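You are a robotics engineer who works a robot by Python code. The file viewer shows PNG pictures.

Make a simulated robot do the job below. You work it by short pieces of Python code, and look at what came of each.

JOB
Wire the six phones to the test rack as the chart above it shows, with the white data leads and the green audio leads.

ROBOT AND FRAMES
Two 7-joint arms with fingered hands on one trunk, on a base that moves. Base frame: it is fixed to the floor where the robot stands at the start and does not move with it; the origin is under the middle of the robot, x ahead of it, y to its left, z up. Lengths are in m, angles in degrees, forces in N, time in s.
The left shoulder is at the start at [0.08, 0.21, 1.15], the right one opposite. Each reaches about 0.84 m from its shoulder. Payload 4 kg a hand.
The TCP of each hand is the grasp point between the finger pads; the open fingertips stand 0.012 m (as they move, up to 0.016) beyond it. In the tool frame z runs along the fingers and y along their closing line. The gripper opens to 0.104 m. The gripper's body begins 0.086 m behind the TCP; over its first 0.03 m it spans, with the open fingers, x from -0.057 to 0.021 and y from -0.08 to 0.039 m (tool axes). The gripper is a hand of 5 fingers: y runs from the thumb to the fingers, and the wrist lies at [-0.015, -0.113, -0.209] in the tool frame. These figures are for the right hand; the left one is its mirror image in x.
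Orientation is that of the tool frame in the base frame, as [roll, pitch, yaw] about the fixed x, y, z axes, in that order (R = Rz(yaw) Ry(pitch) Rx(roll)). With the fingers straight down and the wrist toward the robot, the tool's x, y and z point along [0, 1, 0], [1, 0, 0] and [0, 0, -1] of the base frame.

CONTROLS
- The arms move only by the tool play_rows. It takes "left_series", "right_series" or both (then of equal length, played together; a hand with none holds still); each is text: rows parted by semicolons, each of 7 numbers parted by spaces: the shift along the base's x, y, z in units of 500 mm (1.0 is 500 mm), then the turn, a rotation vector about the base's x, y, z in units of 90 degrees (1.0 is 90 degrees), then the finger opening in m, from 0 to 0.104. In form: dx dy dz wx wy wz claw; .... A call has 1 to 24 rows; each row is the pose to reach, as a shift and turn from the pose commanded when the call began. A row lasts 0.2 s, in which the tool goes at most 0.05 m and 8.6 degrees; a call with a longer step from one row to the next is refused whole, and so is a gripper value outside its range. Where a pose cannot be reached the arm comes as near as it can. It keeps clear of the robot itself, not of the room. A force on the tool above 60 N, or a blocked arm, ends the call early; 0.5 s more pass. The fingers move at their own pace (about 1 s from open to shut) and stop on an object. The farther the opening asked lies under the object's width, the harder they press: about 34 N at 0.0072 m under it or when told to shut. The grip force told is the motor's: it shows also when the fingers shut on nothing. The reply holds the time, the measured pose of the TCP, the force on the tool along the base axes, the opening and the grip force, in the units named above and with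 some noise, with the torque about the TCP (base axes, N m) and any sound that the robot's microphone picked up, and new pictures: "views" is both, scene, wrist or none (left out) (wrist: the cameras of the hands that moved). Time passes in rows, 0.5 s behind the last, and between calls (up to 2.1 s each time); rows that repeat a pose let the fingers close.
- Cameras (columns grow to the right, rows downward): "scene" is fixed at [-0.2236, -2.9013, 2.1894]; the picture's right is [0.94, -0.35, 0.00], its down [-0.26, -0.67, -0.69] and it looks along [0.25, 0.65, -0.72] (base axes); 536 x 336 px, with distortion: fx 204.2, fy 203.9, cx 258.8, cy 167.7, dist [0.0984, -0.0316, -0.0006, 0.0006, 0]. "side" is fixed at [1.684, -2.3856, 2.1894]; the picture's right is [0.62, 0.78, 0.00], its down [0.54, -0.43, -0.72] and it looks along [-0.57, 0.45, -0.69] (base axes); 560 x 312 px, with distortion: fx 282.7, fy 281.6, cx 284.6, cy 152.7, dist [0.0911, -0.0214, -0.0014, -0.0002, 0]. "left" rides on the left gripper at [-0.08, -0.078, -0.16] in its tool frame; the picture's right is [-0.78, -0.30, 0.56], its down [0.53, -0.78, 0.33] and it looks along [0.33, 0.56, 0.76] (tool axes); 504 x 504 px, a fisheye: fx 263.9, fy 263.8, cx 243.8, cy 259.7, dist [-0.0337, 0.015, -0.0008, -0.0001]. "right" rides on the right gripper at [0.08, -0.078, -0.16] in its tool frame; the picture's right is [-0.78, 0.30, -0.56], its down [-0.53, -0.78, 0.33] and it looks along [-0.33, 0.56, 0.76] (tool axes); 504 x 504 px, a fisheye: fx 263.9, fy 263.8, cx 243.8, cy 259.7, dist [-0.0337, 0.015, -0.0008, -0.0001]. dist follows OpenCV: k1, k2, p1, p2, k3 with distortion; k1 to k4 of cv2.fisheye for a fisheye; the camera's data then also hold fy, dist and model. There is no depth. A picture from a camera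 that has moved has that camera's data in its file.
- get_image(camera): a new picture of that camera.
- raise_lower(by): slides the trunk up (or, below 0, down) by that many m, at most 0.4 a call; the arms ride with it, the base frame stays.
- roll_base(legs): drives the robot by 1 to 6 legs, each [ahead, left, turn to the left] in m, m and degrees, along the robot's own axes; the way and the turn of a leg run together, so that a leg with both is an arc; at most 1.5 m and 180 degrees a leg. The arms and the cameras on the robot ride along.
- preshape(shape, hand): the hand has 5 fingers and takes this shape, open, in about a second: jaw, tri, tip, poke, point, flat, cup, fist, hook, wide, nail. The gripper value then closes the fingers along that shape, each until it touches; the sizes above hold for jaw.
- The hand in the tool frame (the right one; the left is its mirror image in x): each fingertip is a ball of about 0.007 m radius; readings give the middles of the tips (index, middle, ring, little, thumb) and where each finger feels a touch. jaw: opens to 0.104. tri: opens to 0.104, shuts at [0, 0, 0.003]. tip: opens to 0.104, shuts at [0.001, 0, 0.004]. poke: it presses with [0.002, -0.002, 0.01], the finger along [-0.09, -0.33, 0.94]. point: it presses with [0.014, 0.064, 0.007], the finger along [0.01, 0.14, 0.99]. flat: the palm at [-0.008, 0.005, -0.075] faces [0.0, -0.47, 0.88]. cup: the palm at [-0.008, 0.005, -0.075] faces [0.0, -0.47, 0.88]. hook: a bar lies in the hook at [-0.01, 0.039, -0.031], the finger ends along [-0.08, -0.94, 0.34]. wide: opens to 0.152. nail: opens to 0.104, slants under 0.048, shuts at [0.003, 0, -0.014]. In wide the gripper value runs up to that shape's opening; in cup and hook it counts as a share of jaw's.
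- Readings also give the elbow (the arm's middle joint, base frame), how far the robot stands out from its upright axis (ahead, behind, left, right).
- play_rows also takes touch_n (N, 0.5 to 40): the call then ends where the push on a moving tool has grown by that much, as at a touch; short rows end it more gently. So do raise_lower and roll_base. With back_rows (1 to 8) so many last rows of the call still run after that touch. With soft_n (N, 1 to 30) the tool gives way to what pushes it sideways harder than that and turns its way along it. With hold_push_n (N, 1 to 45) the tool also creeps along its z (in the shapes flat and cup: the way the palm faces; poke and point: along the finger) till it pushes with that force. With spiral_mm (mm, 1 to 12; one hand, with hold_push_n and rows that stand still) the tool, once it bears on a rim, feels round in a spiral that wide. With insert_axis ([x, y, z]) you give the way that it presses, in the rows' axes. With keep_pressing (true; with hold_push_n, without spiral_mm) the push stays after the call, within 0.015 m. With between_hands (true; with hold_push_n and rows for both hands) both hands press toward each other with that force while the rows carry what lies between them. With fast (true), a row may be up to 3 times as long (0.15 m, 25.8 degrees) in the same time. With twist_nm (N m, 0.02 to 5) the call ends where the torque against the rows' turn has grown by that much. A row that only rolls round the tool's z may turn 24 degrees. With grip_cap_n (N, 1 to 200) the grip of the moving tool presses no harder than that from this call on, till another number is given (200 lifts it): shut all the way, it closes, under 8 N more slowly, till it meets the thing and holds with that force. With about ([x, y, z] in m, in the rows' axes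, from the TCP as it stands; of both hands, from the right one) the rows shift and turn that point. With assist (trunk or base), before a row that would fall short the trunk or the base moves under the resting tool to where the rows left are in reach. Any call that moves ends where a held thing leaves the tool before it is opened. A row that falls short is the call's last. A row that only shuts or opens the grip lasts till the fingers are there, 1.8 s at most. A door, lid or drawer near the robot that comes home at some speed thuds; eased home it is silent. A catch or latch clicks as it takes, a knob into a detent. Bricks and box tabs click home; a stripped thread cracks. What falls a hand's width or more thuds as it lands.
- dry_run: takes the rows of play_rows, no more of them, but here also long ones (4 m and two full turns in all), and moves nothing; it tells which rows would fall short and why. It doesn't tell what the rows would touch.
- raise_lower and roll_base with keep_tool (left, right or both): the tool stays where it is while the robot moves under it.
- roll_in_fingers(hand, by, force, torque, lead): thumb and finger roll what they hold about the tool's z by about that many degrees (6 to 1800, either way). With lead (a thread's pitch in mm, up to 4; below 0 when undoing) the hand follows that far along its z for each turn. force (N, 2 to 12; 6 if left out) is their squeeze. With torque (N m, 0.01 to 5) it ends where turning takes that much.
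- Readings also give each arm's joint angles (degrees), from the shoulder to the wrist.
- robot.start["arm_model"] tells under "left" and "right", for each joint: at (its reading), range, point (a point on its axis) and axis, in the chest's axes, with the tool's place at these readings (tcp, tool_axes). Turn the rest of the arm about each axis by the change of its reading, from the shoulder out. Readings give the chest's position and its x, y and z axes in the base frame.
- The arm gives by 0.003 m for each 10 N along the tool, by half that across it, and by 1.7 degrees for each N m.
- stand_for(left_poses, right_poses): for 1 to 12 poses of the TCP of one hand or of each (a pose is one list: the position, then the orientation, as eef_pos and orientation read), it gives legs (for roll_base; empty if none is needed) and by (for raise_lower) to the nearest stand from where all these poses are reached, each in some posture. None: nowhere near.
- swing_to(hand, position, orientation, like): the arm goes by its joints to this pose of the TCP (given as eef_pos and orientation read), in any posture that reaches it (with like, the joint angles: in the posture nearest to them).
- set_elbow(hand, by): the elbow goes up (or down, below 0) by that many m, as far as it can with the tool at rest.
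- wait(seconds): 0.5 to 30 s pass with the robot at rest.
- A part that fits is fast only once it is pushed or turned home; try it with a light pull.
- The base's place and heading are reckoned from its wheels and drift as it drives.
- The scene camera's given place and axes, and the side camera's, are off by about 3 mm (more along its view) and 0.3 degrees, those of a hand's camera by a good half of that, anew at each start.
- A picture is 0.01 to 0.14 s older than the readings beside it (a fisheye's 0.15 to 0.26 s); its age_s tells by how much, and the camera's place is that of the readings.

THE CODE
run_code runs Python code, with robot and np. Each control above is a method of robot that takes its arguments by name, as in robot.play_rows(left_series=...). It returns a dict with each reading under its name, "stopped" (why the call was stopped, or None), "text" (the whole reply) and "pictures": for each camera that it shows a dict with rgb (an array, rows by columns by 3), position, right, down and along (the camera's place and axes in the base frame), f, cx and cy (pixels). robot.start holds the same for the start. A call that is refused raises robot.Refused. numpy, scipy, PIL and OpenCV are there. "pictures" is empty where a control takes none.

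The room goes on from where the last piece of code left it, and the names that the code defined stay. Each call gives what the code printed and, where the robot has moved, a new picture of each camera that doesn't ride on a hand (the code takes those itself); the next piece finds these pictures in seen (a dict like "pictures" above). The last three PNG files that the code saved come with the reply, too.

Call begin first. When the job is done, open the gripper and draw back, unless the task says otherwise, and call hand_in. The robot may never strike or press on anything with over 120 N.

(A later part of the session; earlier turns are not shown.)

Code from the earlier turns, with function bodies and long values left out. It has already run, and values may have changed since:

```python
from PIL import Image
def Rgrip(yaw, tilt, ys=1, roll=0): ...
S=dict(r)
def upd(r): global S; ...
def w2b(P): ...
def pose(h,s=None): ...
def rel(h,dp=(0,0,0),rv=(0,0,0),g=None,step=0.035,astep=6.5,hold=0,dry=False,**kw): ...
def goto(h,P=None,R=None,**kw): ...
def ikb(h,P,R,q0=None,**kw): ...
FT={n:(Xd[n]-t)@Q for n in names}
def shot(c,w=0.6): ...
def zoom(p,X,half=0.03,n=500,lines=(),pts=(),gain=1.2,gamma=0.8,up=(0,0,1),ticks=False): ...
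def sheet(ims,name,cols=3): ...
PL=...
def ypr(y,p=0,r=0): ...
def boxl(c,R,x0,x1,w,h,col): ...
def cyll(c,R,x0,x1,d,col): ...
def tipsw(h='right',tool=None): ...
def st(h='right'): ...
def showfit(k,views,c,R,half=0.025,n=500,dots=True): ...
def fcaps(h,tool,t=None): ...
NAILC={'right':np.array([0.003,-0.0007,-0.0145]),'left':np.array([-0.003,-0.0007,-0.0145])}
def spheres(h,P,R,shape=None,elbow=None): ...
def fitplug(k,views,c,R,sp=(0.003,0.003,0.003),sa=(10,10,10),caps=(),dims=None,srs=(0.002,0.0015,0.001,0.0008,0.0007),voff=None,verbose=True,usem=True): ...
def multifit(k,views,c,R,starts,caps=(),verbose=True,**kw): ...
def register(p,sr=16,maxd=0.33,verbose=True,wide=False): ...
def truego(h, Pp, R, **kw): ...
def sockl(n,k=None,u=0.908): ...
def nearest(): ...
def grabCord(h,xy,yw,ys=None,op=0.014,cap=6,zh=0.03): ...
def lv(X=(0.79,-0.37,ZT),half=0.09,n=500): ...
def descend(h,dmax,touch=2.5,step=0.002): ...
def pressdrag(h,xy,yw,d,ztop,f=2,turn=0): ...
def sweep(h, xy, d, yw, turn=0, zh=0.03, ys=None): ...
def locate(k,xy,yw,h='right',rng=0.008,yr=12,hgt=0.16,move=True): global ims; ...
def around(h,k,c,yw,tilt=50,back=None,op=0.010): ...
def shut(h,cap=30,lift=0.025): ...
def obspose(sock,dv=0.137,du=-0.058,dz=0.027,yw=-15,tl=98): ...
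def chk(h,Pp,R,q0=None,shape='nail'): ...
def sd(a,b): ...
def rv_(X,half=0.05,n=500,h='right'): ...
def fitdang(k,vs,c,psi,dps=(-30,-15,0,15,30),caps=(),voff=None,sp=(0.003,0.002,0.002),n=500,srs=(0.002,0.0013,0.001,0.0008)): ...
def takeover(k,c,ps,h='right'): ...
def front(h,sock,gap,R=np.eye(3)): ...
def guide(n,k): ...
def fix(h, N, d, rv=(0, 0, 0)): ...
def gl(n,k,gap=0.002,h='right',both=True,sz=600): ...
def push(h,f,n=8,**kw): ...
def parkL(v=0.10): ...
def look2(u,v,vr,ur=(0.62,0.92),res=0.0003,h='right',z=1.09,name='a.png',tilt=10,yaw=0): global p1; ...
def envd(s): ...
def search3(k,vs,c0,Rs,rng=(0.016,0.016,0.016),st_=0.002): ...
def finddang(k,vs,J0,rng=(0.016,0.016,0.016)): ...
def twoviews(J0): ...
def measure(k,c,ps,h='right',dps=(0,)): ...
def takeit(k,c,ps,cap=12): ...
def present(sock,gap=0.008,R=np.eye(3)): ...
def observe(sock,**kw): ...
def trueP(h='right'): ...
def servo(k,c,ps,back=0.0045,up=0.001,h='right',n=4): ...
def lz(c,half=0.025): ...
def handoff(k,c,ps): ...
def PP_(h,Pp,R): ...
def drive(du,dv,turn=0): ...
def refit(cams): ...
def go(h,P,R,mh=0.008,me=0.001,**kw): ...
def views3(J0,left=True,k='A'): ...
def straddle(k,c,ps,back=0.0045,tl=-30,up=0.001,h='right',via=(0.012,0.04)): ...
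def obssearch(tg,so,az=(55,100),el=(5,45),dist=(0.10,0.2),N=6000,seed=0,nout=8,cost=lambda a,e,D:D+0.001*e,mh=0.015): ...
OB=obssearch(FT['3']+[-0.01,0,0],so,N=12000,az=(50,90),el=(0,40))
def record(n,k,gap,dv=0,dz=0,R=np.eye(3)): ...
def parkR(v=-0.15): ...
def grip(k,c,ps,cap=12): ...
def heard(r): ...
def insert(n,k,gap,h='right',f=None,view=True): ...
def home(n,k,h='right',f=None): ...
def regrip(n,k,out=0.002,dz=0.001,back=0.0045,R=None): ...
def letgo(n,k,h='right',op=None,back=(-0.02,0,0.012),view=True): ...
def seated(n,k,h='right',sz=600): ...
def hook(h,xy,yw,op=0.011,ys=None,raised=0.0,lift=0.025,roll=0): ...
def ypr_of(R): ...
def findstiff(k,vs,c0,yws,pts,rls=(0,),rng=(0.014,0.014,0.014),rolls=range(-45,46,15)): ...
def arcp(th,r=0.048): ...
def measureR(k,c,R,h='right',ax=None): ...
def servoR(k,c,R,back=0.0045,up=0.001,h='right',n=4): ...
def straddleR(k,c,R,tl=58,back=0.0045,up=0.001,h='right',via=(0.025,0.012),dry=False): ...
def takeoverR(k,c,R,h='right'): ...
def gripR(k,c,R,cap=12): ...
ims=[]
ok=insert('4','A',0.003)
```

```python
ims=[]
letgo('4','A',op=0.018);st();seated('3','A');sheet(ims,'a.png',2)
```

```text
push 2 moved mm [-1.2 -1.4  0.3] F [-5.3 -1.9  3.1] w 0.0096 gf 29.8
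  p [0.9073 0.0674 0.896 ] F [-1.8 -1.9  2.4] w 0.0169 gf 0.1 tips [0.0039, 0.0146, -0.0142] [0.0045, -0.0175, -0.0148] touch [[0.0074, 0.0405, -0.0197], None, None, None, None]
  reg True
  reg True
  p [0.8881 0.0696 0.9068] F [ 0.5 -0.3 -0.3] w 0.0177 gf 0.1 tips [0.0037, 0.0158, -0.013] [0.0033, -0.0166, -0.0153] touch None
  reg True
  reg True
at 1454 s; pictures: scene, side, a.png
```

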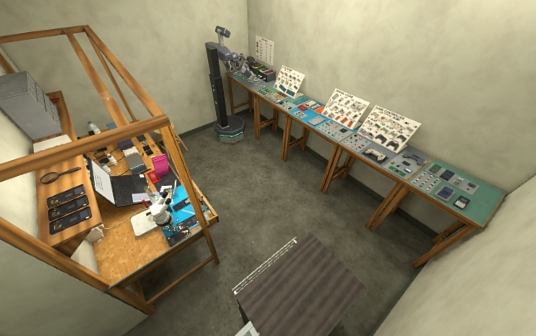

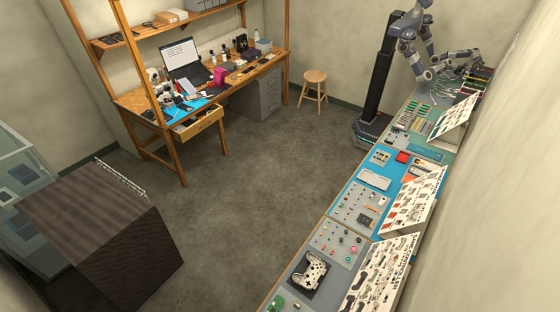

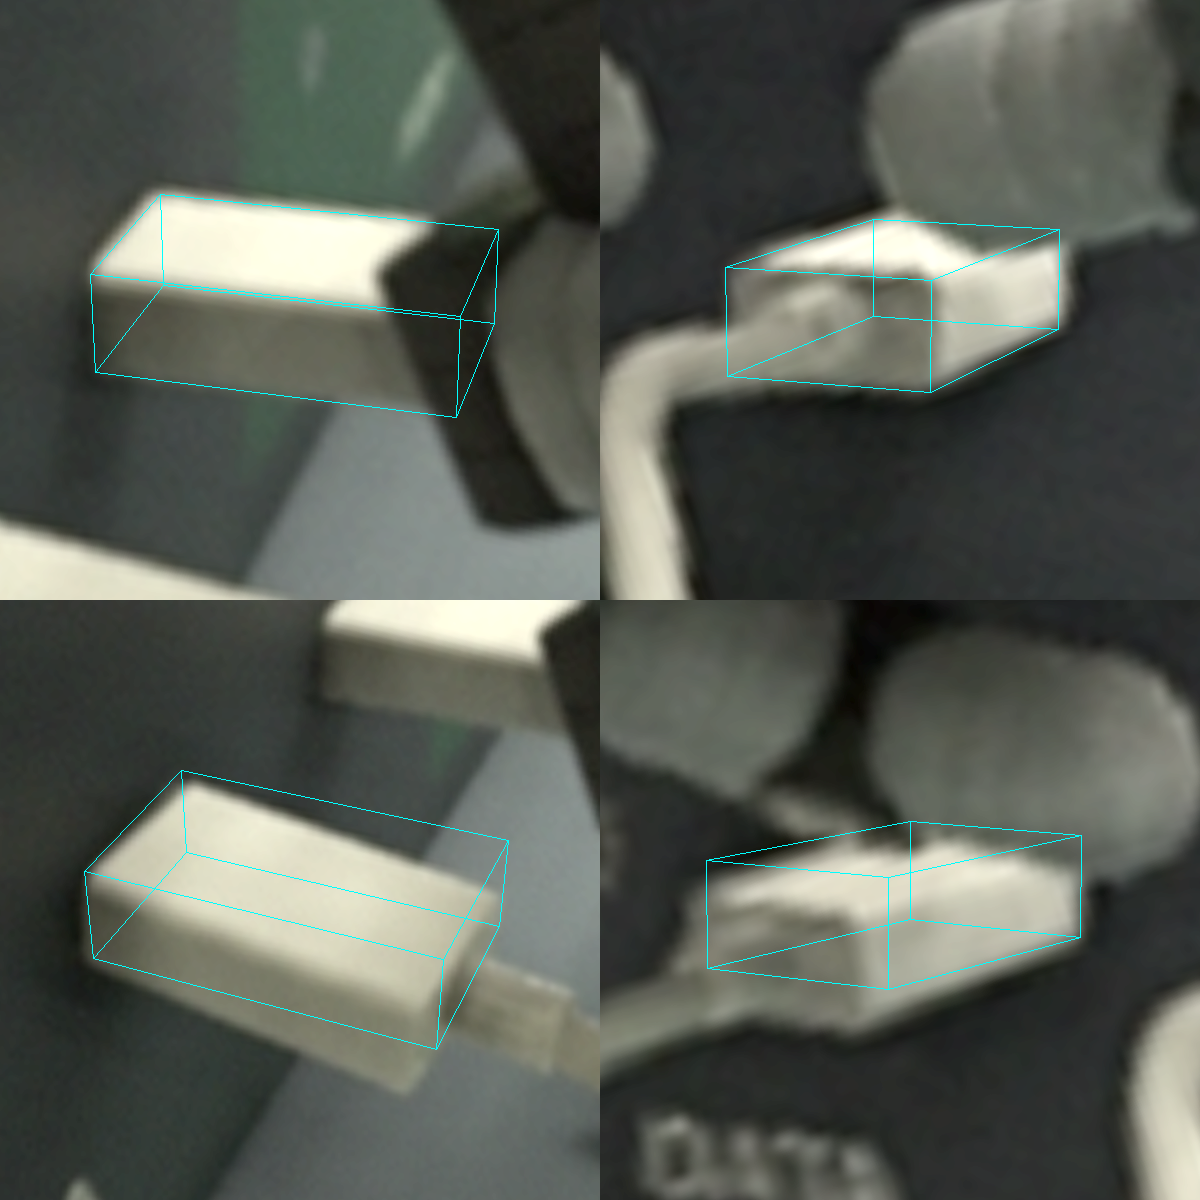

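```python
ims=[]
parkR(-0.05)
def seatv(q,n,k,half=0.022,sz=500):
    d=PL[k];c=FT[n]+[-d['L']/2,0,0];L=cyll(c,np.eye(3),-d['L']/2,d['L']/2,d['W'],(0,255,255)) if k=='J' else boxl(c,np.eye(3),-d['L']/2,d['L']/2,d['W'],d['H'],(0,255,255))
    ims.append(zoom(q,c,half,sz,gain=1.3,lines=L))
q=register(shot('left'),verbose=False);p=register(shot('right'),verbose=False);print(q['ok'],p['ok'])
for n in ('4','3'): seatv(q,n,'A')
seatv(q,'D','J')
for n in ('5','6','8'): seatv(p,n,'A')
sheet(ims,'a.png')
```

```text
clear right {'plugs': 0.011}
True True
at 1461 s; pictures: scene, side, a.png
```

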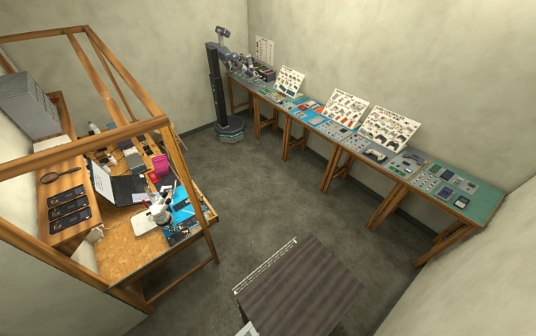

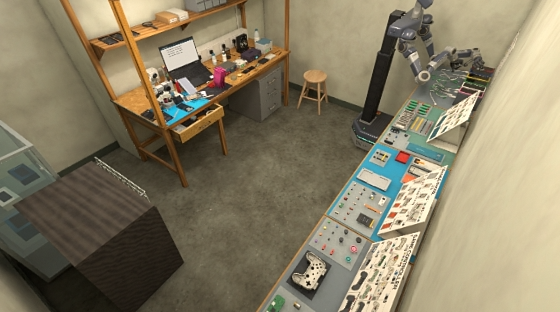

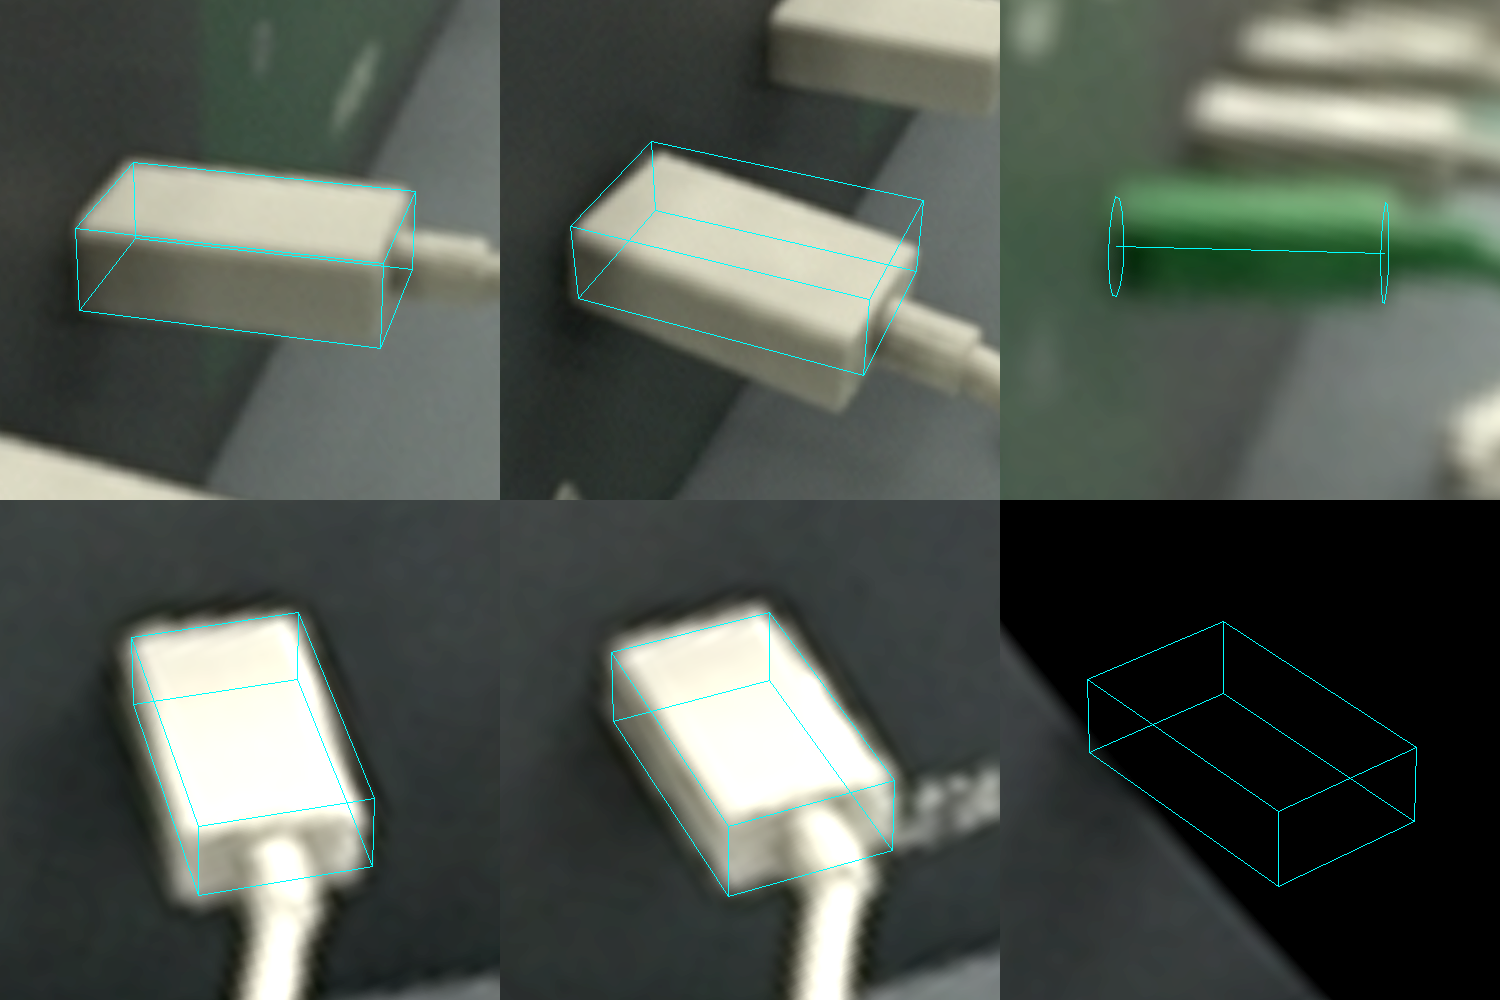

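```python
ims=[]
Rt=ypr(0,0,-22)@Rgrip(0,55,1)
S3=FT['3']+[-0.0335,0.0025,-0.0038]
truego('right',S3+[-0.012,0,0.03],Rt,g=0.012,hold=1)
p=register(shot('right'),verbose=False);q=register(shot('left'),verbose=False);print(p['ok'],q['ok'])
for x in (p,q): x['abs']=False
c3,R3=fitplug('A',[q,p],FT['3']+[-0.0135,0.001,-0.0016],ypr(-4,-6,0),caps=fcaps('right',p['tool']),sp=(0.001,0.001,0.001),sa=(3,3,3),srs=(0.0013,0.001,0.0008),verbose=False)
print((c3-FT['3'])*1e3,ypr_of(R3),(c3-R3[:,0]*0.0198-FT['3'])*1e3)
ims+=showfit('A',[q,p],c3,R3);sheet(ims,'a.png')
P=S3-Rt@NAILC['right'];print(envd(spheres('right',P,Rt)))
```

```text
clear right {'plugs': 0.017, 'hand': 0.009}
True True
[-12.9792   1.1527  -1.7147] [-4.4 -5.7 -0.2] [-32.6239   2.6618  -3.6759]
{'rack': np.float64(0.021716847541504387), 'table': np.float64(0.02244808061201676), 'wall': np.float64(0.15206971355086266), 'board': np.float64(0.5450239196408697), 'board2': np.float64(0.5569974289880405), 'bits': np.float64(0.48991035018164963), 'plugs': np.float64(-0.002436906384294905)}
at 1467 s; pictures: scene, side, a.png
```

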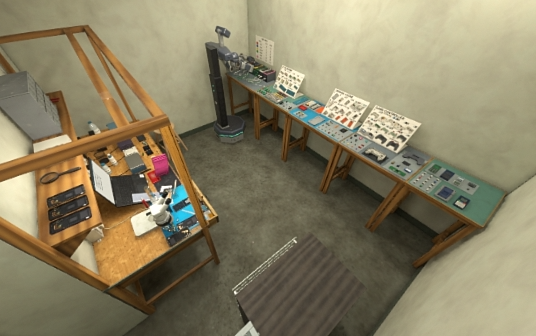

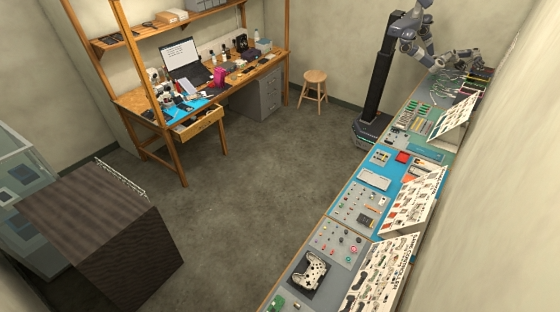

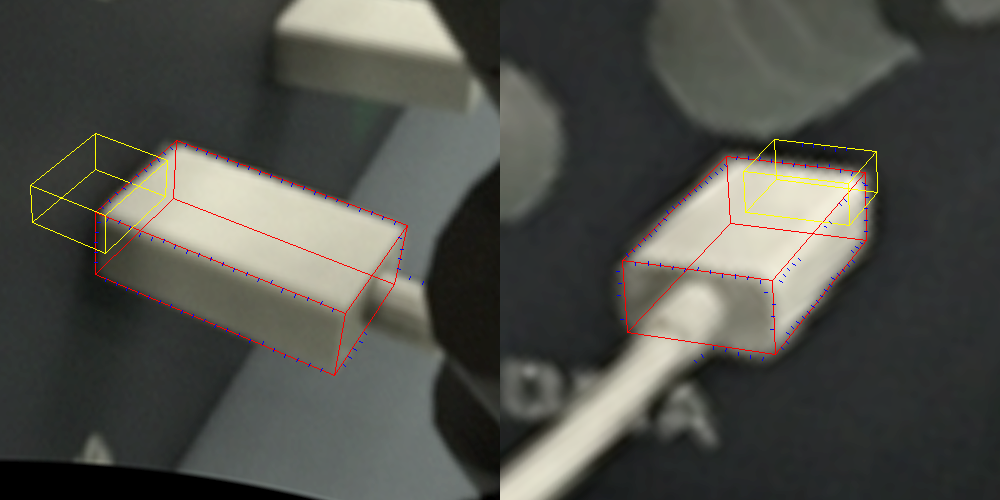

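```python
ims=[]
S3=FT['3']+[-0.0338,0.0027,-0.0038]
def aim(Pp,h='right',n=3,tol=(0.0012,0.0007)):
    for i in range(n):
        p=register(shot(h,0.5),verbose=False);e=np.array(Pp)-(p['tool'][0]+p['tool'][1]@NAILC[h]);print('  err',(e*1e3).round(1),p['ok'])
        if abs(e[0])<tol[0] and np.abs(e[1:]).max()<tol[1] or i==n-1: break
        rel(h,e*0.85,hold=1,step=0.006)
    return p
truego('right',S3+[-0.003,0,0.012],Rt,step=0.008,hold=1,mh=0.003,me=-0.004)
aim(S3+[-0.003,0,0.012]);rel('right',[0.002,0,-0.011],step=0.004,hold=1);p=aim(S3);st()
q=register(shot('left'),verbose=False)
ims+=[zoom(x,S3,0.03,500,pts=tipsw('right',p['tool'])) for x in (q,p)];sheet(ims,'a.png')
```

```text
clear right {'plugs': 0.003, 'hand': 0.003}
Traceback (most recent call last):
  File "code219", line 9, in <module>
    truego('right',S3+[-0.003,0,0.012],Rt,step=0.008,hold=1,mh=0.003,me=-0.004)
    ~~~~~~^^^^^^^^^^^^^^^^^^^^^^^^^^^^^^^^^^^^^^^^^^^^^^^^^^^^^^^^^^^^^^^^^^^^^
  File "code78", line 6, in truego
    return go(h,np.array(Pp)-R@pinchpt(h)-OFF[h],R,**kw)
  File "code164", line 4, in go
    if h!='left': return _go0(h,P,R,mh,me,**kw)
                         ~~~~^^^^^^^^^^^^^^^^^^
  File "code48", line 33, in go
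    if m['hand']<mh or min(v for k,v in m.items() if k!='hand')<me: raise RuntimeError('too close')
                                                                    ^^^^^^^^^^^^^^^^^^^^^^^^^^^^^^^
RuntimeError: too close
at 1467 s; pictures: none, as the robot has not moved
```

```python
ims=[]
go('left',OB[6][0]+[0,0.005,0.0],OB[6][1],hold=1)
truego('right',S3+[-0.003,0,0.012],Rt,step=0.008,hold=1,mh=0.003,me=-0.004)
aim(S3+[-0.003,0,0.012]);rel('right',[0.002,0,-0.011],step=0.004,hold=1);p=aim(S3);st()
q=register(shot('left'),verbose=False)
ims+=[zoom(x,S3,0.03,500,pts=tipsw('right',p['tool'])) for x in (q,p)];sheet(ims,'a.png')
```

```text
clear right {'plugs': 0.003}
  err [ 0.7  0.3 -1.6] True
  err [0.3 0.2 0.2] True
  err [ 2.1  0.2 -1.5] True
  err [-2.   1.1 -0.5] True
  err [-0.1 -0.6  1.4] True
  p [0.8888 0.1147 0.888 ] F [-0.5 -2.9  2.7] w 0.0126 gf 0.0 tips [0.0031, 0.0141, -0.0131] [0.0022, -0.0137, -0.0153] touch [None, None, None, None, [-0.0018, -0.0096, -0.0072]]
at 1479 s; pictures: scene, side, a.png
```

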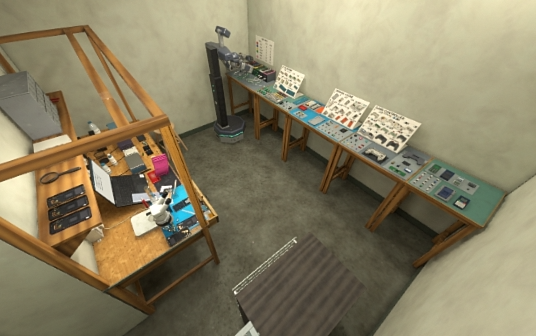

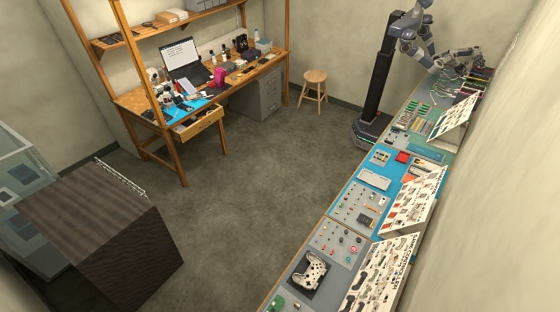

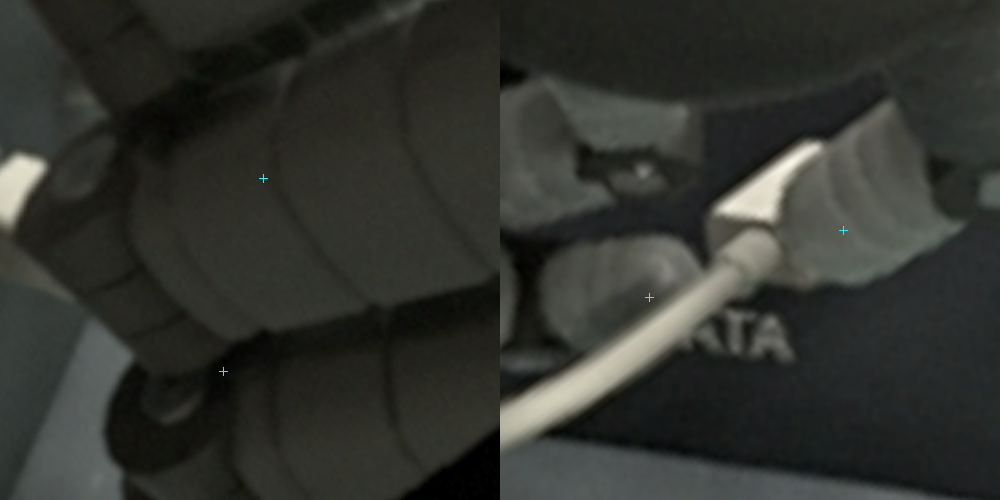

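```python
ims=[]
rel('right',[-0.0028,0,0.0003],hold=2,step=0.002);st()
rel('right',g=0,hold=4,grip_cap_n=6);st()
p=register(shot('right'),verbose=False);print((p['tool'][0]+p['tool'][1]@NAILC['right']-FT['3'])*1e3)
seatv(p,'3','A');sheet(ims,'a.png')
```

```text
p [0.8849 0.1159 0.8892] F [ 0.2 -1.3  1.3] w 0.0123 gf 0.0 tips [0.0031, 0.0141, -0.0131] [0.0031, -0.0133, -0.0154] touch [None, None, None, None, [-0.001, -0.0085, -0.0082]]
  p [0.8847 0.1156 0.8891] F [-2.2 -1.   1.4] w 0.0032 gf 5.0 tips [0.0036, 0.0075, -0.0127] [0.0029, -0.0138, -0.0139] touch [None, None, None, None, [-0.0006, -0.0088, -0.0062]]
[-38.4078   3.9959  -3.1585]
at 1485 s; pictures: scene, side, a.png
```

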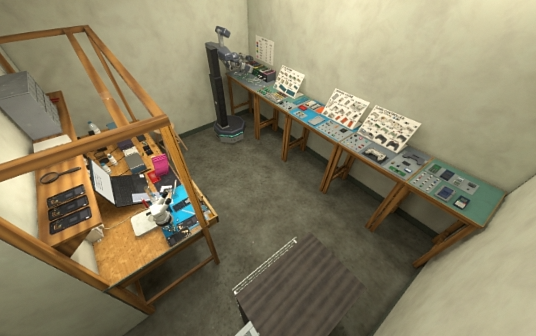

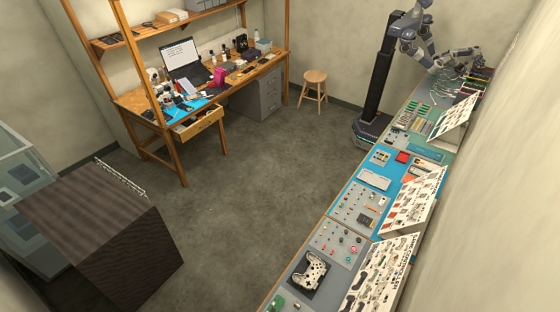

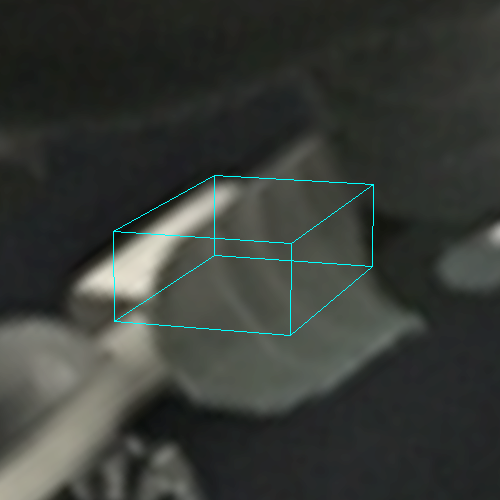

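```python
ims=[]
rel('right',[-0.0005,-0.0025,0.003],hold=3,step=0.001);st()
p=register(shot('right'),verbose=False);print((p['tool'][0]+p['tool'][1]@NAILC['right']-FT['3'])*1e3);seatv(p,'3','A')
rel('right',[0,-0.0012,0.0015],hold=3,step=0.001);st()
p=register(shot('right'),verbose=False);print((p['tool'][0]+p['tool'][1]@NAILC['right']-FT['3'])*1e3);seatv(p,'3','A');sheet(ims,'a.png')
```

```text
p [0.8835 0.1136 0.8906] F [ 0.  -0.2  0.7] w 0.0 gf 6.3 tips [0.0049, 0.0038, -0.0138] [0.003, -0.0118, -0.0147] touch None
[-39.0064   1.2842  -1.6334]
  p [0.8838 0.1127 0.8925] F [-0.1  0.  -0.9] w 0.0 gf 5.6 tips [0.0044, 0.0046, -0.0143] [0.003, -0.0118, -0.0147] touch None
[-38.8967   2.2566  -1.106 ]
at 1492 s; pictures: scene, side, a.png
```

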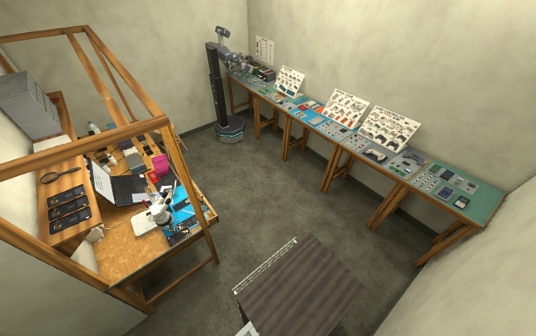

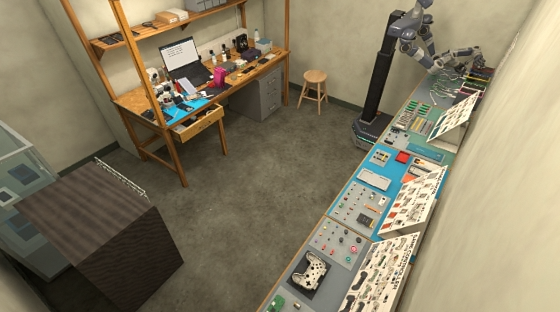

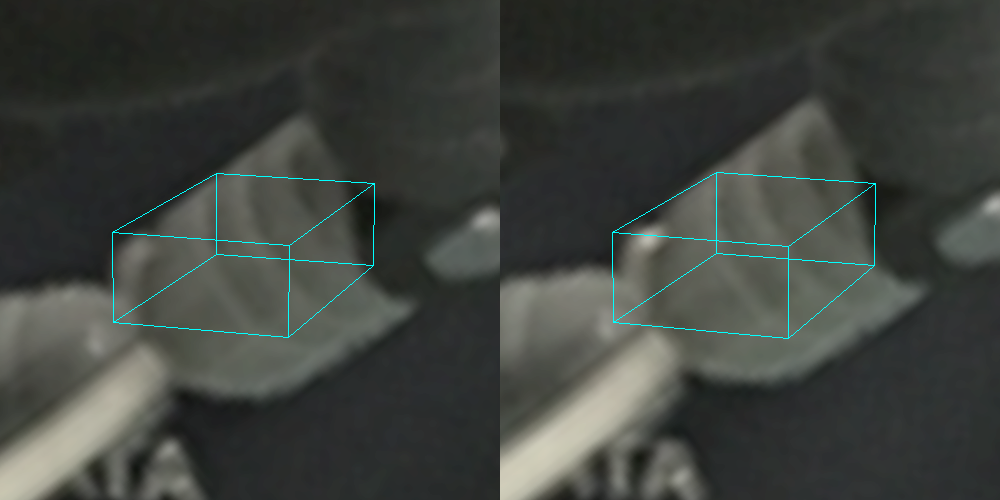

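```python
ims=[]
rel('right',g=0.012,hold=2);rel('right',[-0.01,0.005,0.025],step=0.005);st()
truego('right',FT['3']+[-0.05,-0.03,0.04],Rgrip(0,45,1),hold=1,mh=0.003)
def fit3(n='3',k='A',c0=(-0.0135,0,0),R0=np.eye(3)):
    p=register(shot('right'),verbose=False);q=register(shot('left'),verbose=False);print(p['ok'],q['ok'])
    for x in (p,q): x['abs']=False
    c3,R3=multifit(k,[q,p],FT[n]+c0,R0,[((0,0,0),(a,b,0)) for a in (-5,0,5) for b in (-5,0,5)],caps=fcaps('right',p['tool']),sp=(0.001,0.001,0.001),sa=(3,3,3),srs=(0.002,0.0013,0.001,0.0008))
    print('front face at',((c3+R3[:,0]*PL[k]['L']/2-FT[n])*1e3).round(1),ypr_of(R3))
    ims.extend(showfit(k,[q,p],c3,R3));seatv(q,n,k);seatv(p,n,k);return c3,R3
c3,R3=fit3();sheet(ims,'a.png',2)
```

```text
p [0.8759 0.1168 0.9173] F [ 0.7 -0.5 -0.3] w 0.0119 gf 0.0 tips [0.0034, 0.0135, -0.0134] [0.0019, -0.0138, -0.0147] touch None
  clear right {'plugs': 0.019}
True True
fit A c [0.8944 0.1134 0.8973] ypr [-0.2 -1.3 -0.5] score 36.5 inl 136 / 185
front face at [-0.1 -0.3 -0.1] [-0.2 -1.3 -0.5]
at 1500 s; pictures: scene, side, a.png
```

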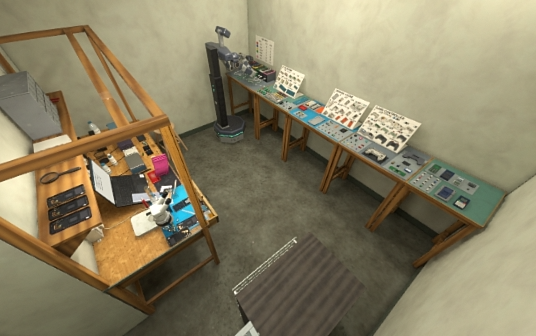

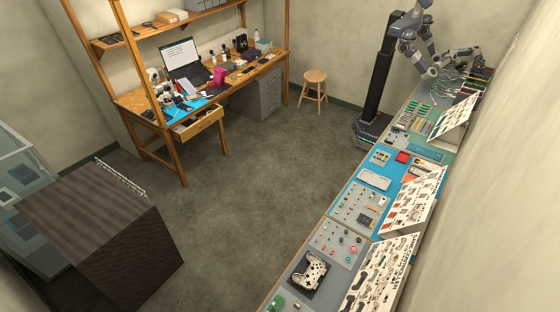

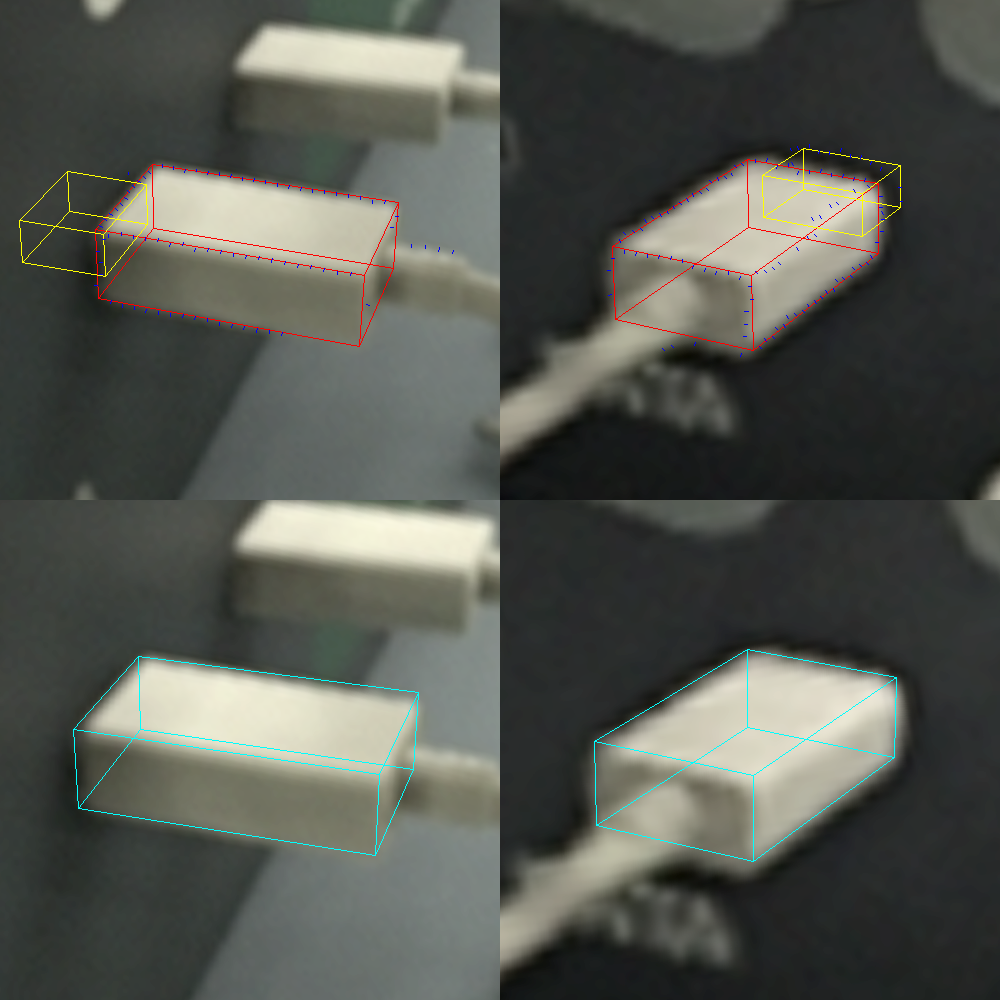

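```python
ims=[]
go('left',OB[6][0]+[-0.01,0.0,0.04],OB[6][1]);go('left',np.array([0.93,0.14,1.08]),Rgrip(10,60,-1));go('left',np.array([0.898,0.16,1.14]),Rgrip(0,70,-1))
parkR(-0.10)
look2(0.70,-0.08,(-0.26,0.2),(0.58,0.92),res=0.00035,z=1.12)
```

```text
reg right 5 0 dTCP mm [1.1 0.6 0.3] drot [-0.06 -0.02  0.02] med 0.17
at 1512 s; pictures: scene, side, a.png
```

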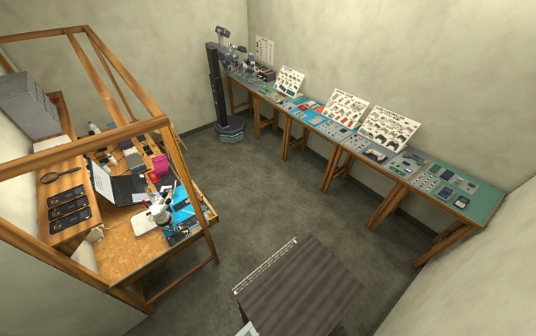

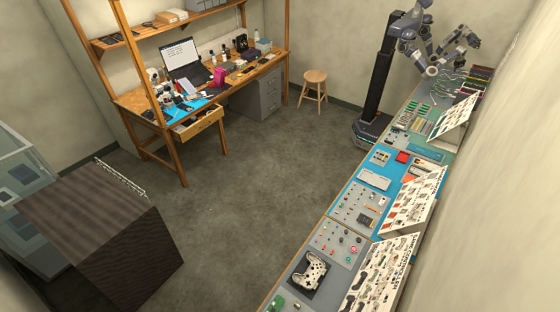

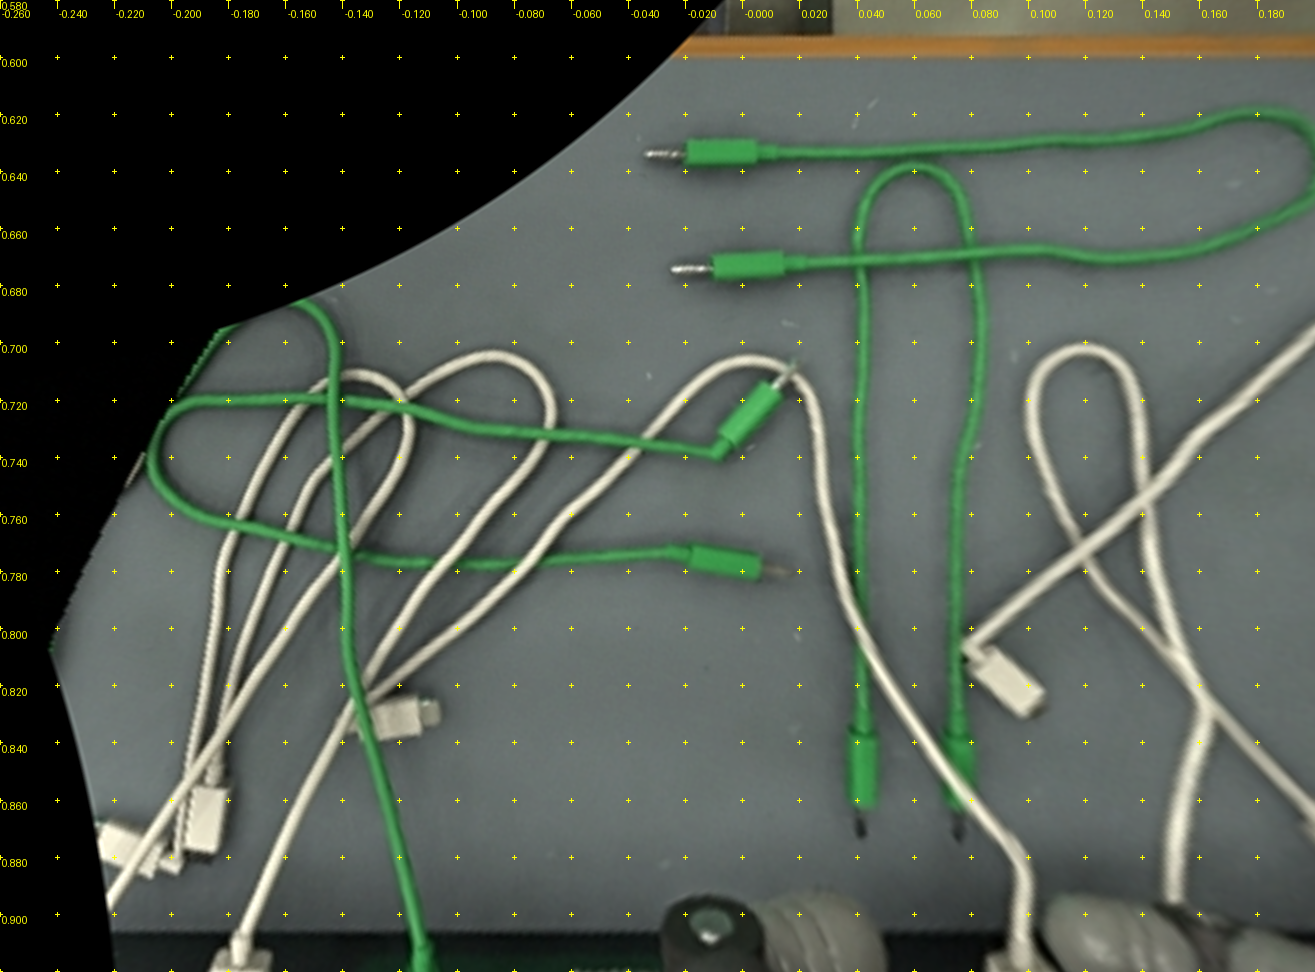

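```python
KIND=lambda n:'J' if n in 'ABCD' or n.endswith('J') else ('C' if n.endswith('C') else 'A')
def plugd(s,names):
    m=9
    for n in names:
        k=KIND(n);d=PL[k];X=s[:,:3]-FT[n]
        if k=='J': b=np.hypot(np.maximum(0,np.maximum(-d['L']-X[:,0],X[:,0])),np.maximum(0,np.hypot(X[:,1],X[:,2])-d['W']/2))
        else: b=np.linalg.norm(np.maximum(0,np.maximum([-d['L'],-d['W']/2,-d['H']/2]-X,X-[0,d['W']/2,d['H']/2])),axis=1)
        sl=np.hypot(np.maximum(0,np.maximum(-d['L']-0.008-X[:,0],X[:,0])),np.maximum(0,np.hypot(X[:,1],X[:,2])-0.0027))
        m=min(m,(np.minimum(b,sl)-s[:,3]).min())
    return m
print([KIND(n) for n in FT])
for n,nb in (('C',['D']),('B',['C']),('A',['B','4']),('C',['B','D']),('A',['4']),('B',['A'])):
  for tl in (52,60):
    o=[]
    for rl in (-45,-35,-25,-15,0,15,25,35,45):
        R=ypr(0,0,rl)@Rgrip(0,tl,1);P=FT[n]+[-0.016,0,0]-R@NAILC['right'];s=spheres('right',P,R);e=envd(s)
        o.append('%d: %.0f/%.0f/%.0f'%(rl,plugd(s,nb)*1e3,e['rack']*1e3,e['table']*1e3))
    print(n,nb,tl,' | '.join(o))
```

```text
['A', 'A', 'A', 'A', 'A', 'A', 'A', 'A', 'C', 'J', 'C', 'J', 'A', 'A', 'C', 'A', 'J', 'J', 'J', 'J', 'C', 'J', 'C', 'J', 'A', 'A', 'A', 'A', 'A', 'A', 'A', 'A', 'C', 'J', 'C', 'J']
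C ['D'] 52 -45: 17/4/13 | -35: 12/4/20 | -25: 6/4/25 | -15: -0/4/30 | 0: -8/4/37 | 15: -9/4/31 | 25: -6/4/24 | 35: -1/4/10 | 45: 6/4/-4
C ['D'] 60 -45: 17/4/11 | -35: 12/4/19 | -25: 6/4/25 | -15: -0/4/30 | 0: -8/4/37 | 15: -9/4/17 | 25: -4/4/4 | 35: 2/4/-9 | 45: 9/4/-16
B ['C'] 52 -45: 16/4/13 | -35: 12/4/20 | -25: 6/4/25 | -15: -0/4/30 | 0: -8/4/37 | 15: -9/4/31 | 25: -6/4/24 | 35: -1/4/10 | 45: 6/4/-4
B ['C'] 60 -45: 16/4/11 | -35: 12/4/19 | -25: 5/4/25 | -15: -1/4/30 | 0: -8/4/37 | 15: -9/4/17 | 25: -4/4/4 | 35: 2/4/-9 | 45: 9/4/-16
A ['B', '4'] 52 -45: -3/4/13 | -35: -2/4/20 | -25: -2/4/25 | -15: -5/4/30 | 0: -8/4/37 | 15: -9/4/31 | 25: -6/4/24 | 35: -1/4/10 | 45: 6/4/-4
A ['B', '4'] 60 -45: -3/4/11 | -35: 0/4/19 | -25: 2/4/25 | -15: -3/4/30 | 0: -8/4/37 | 15: -9/4/17 | 25: -4/4/4 | 35: 2/4/-9 | 45: 9/4/-16
C ['B', 'D'] 52 -45: -9/4/13 | -35: -9/4/20 | -25: -4/4/25 | -15: -8/4/30 | 0: -8/4/37 | 15: -9/4/31 | 25: -6/4/24 | 35: -1/4/10 | 45: 6/4/-4
C ['B', 'D'] 60 -45: -9/4/11 | -35: -8/4/19 | -25: -4/4/25 | -15: -7/4/30 | 0: -9/4/37 | 15: -9/4/17 | 25: -4/4/4 | 35: 2/4/-9 | 45: 9/4/-16
A ['4'] 52 -45: -3/4/13 | -35: -2/4/20 | -25: -2/4/25 | -15: -5/4/30 | 0: -2/4/37 | 15: 7/4/31 | 25: 12/4/24 | 35: 17/4/10 | 45: 23/4/-4
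A ['4'] 60 -45: -3/4/11 | -35: 0/4/19 | -25: 2/4/25 | -15: -3/4/30 | 0: -3/4/37 | 15: 7/4/17 | 25: 12/4/4 | 35: 17/4/-9 | 45: 23/4/-16
B ['A'] 52 -45: -9/4/13 | -35: -9/4/20 | -25: -4/4/25 | -15: -8/4/30 | 0: -8/4/37 | 15: -1/4/31 | 25: 5/4/24 | 35: 10/4/10 | 45: 15/4/-4
B ['A'] 60 -45: -9/4/11 | -35: -8/4/19 | -25: -4/4/25 | -15: -7/4/30 | 0: -9/4/37 | 15: -1/4/17 | 25: 4/4/4 | 35: 10/4/-9 | 45: 15/4/-16
at 1512 s; pictures: none, as the robot has not moved
```

```python
ims=[]
truego('right',[0.78,-0.22,1.0],Rgrip(-10,25,1),g=0.03)
go('left',np.array([0.78,0.12,1.06]),Rgrip(-30,30,-1))
Rh=Rgrip(-90,0,1);print(goto('left',np.array([0.70,0.08,0.97]),Rh,dry=True)['text'][:300])
print(S['left_joint angles'])
```

```text
elbow -> [0.58 0.25 0.98]
STOPPED: stopped in row 4 (left hand): the arm was blocked; the commanded pose is now the measured one
every row is in reach
left fingertips at the last pose, as now bent (base frame): [[0.67, 0.269, 0.983], [0.646, 0.273, 1.016], [0.638, 0.288, 1.024], [0.634, 0.299, 1.031], [0.635, 0.258, 0.984]]
[46.1, 52.1, -31.6, 98.9, 90.6, -113.7, -89.3]
at 1521 s; hardest press of base, trunk or arm so far: 47 N; pictures: scene, side
```

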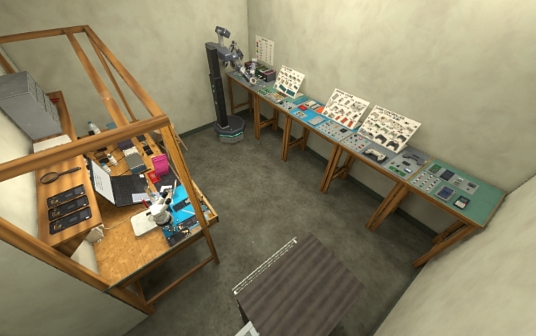

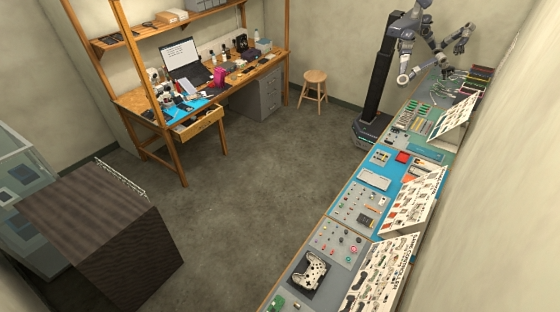

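```python
print(w2b(S['left_elbow']).round(3),pose('left')[0],ypr_of(pose('left')[1]))
print({k:v for k,v in S.items() if k not in('text','pictures') and not k.startswith('right')})
q=np.array(S['left_joint angles'],float)
print(np.round(ikb('left',*pose('left'),q,it=3)[3],3))
im=[Image.fromarray(seen[c]['rgb']) for c in ('scene','side')]
a=im[0].crop((190,10,300,120)).resize((660,660),Image.BICUBIC);b=im[1].crop((380,0,510,130)).resize((660,660),Image.BICUBIC);sheet([a,b],'a.png')
```

```text
[0.571 0.295 1.012] [0.781  0.1076 1.0613] [ -29.3  -31.6 -180. ]
{'stopped': 'stopped in row 4 (left hand): the arm was blocked; the commanded pose is now the measured one', 'clock': 1520.9, 'left_eef_pos': [0.7204, 0.3147, 1.0607], 'left_orientation': [-180.0, -31.6, -12.4], 'left_contact_force': [0.0, -1.1, 0.4], 'left_torque': [0.03, 0.01, 0.05], 'left_grip_width': 0.0223, 'left_grasp_force': 0.1, 'left_shape': 'nail', 'left_fingertips': [[-0.0016, 0.0186, -0.0143], [0.008, -0.0039, -0.0472], [0.0255, -0.0075, -0.0557], [0.0376, -0.0075, -0.0621], [-0.0035, -0.0184, -0.0156]], 'left_joint angles': [46.1, 52.1, -31.6, 98.9, 90.6, -113.7, -89.3], 'left_elbow': [0.4647, 0.4325, 1.0113], "left joints allow a turn about the tool's z of": [120.0, -160.0], 'the left forearm leant on something, up to 53 N': '', 'trunk travel left (down, up)': [-0.582, 0.258], 'robot x, y, heading': [0.3452, 0.0035, 15.3], 'stands out': [0.495, 0.27, 0.442, 0.493], 'chest position': [0.3479, 0.0033, 1.2073], 'chest axes': [[0.9643, 0.265, -0.0004], [-0.265, 0.9642, 0.0028], [0.0011, -0.0026, 1.0]], 'hardest press of base, trunk or arm so far': '47 N', 'stops so far': 1, 'stopped in row 4 (left hand)': 'the arm was blocked; the commanded pose is now the measured one'}
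[[0.416 0.125 1.279]
 [0.416 0.126 1.209]
 [0.466 0.176 1.154]
 [0.568 0.295 1.013]
 [0.618 0.275 1.095]
 [0.752 0.254 1.247]
 [0.758 0.202 1.2  ]]
at 1521 s; hardest press of base, trunk or arm so far: 47 N; pictures: a.png
```

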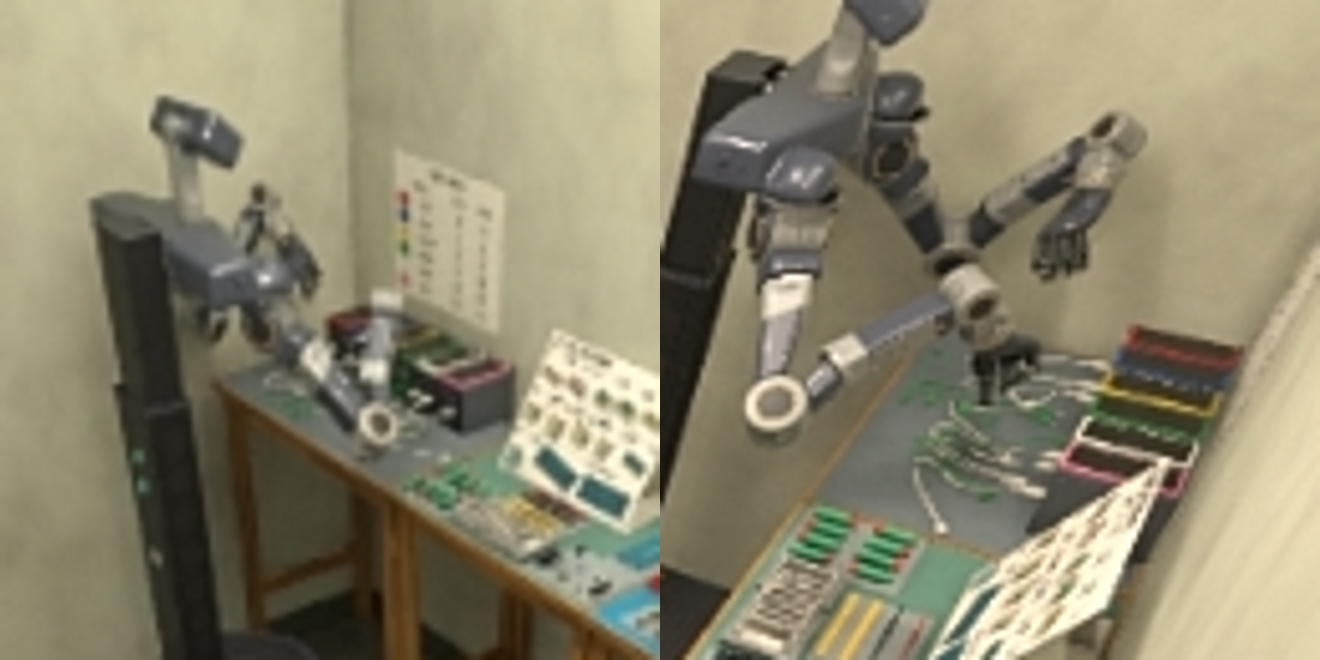

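```python
for i in range(3):
    r=upd(robot.set_elbow(hand='left',by=-0.03));print(w2b(S['left_elbow']).round(3),S['left_joint angles'],r['text'][:200])
```

```text
[0.574 0.293 1.011] [45.9, 52.0, -31.6, 99.1, 90.5, -113.7, -89.1] clock: 1523.6
left_eef_pos: [0.7218, 0.3124, 1.0609]
left_orientation: [179.8, -31.4, -12.4]
left_contact_force: [-0.3, 0.2, -0.1]
left_torque: [0.01, 0.0, -0.02]
left_grip_width: 0.0223
left_grasp_fo
[0.574 0.293 1.011] [45.9, 52.0, -31.6, 99.1, 90.5, -113.7, -89.1] clock: 1524.2
left_eef_pos: [0.7218, 0.3124, 1.0609]
left_orientation: [179.8, -31.4, -12.4]
left_contact_force: [-0.4, 0.6, 0.6]
left_torque: [-0.01, 0.04, 0.03]
left_grip_width: 0.0223
left_grasp_fo
[0.574 0.293 1.011] [45.9, 52.0, -31.6, 99.1, 90.5, -113.7, -89.1] clock: 1524.7
left_eef_pos: [0.7218, 0.3124, 1.0609]
left_orientation: [179.8, -31.4, -12.4]
left_contact_force: [0.6, 0.0, 0.1]
left_torque: [0.01, -0.01, -0.01]
left_grip_width: 0.0223
left_grasp_fo
at 1525 s; hardest press of base, trunk or arm so far: 47 N; pictures: scene, side
```

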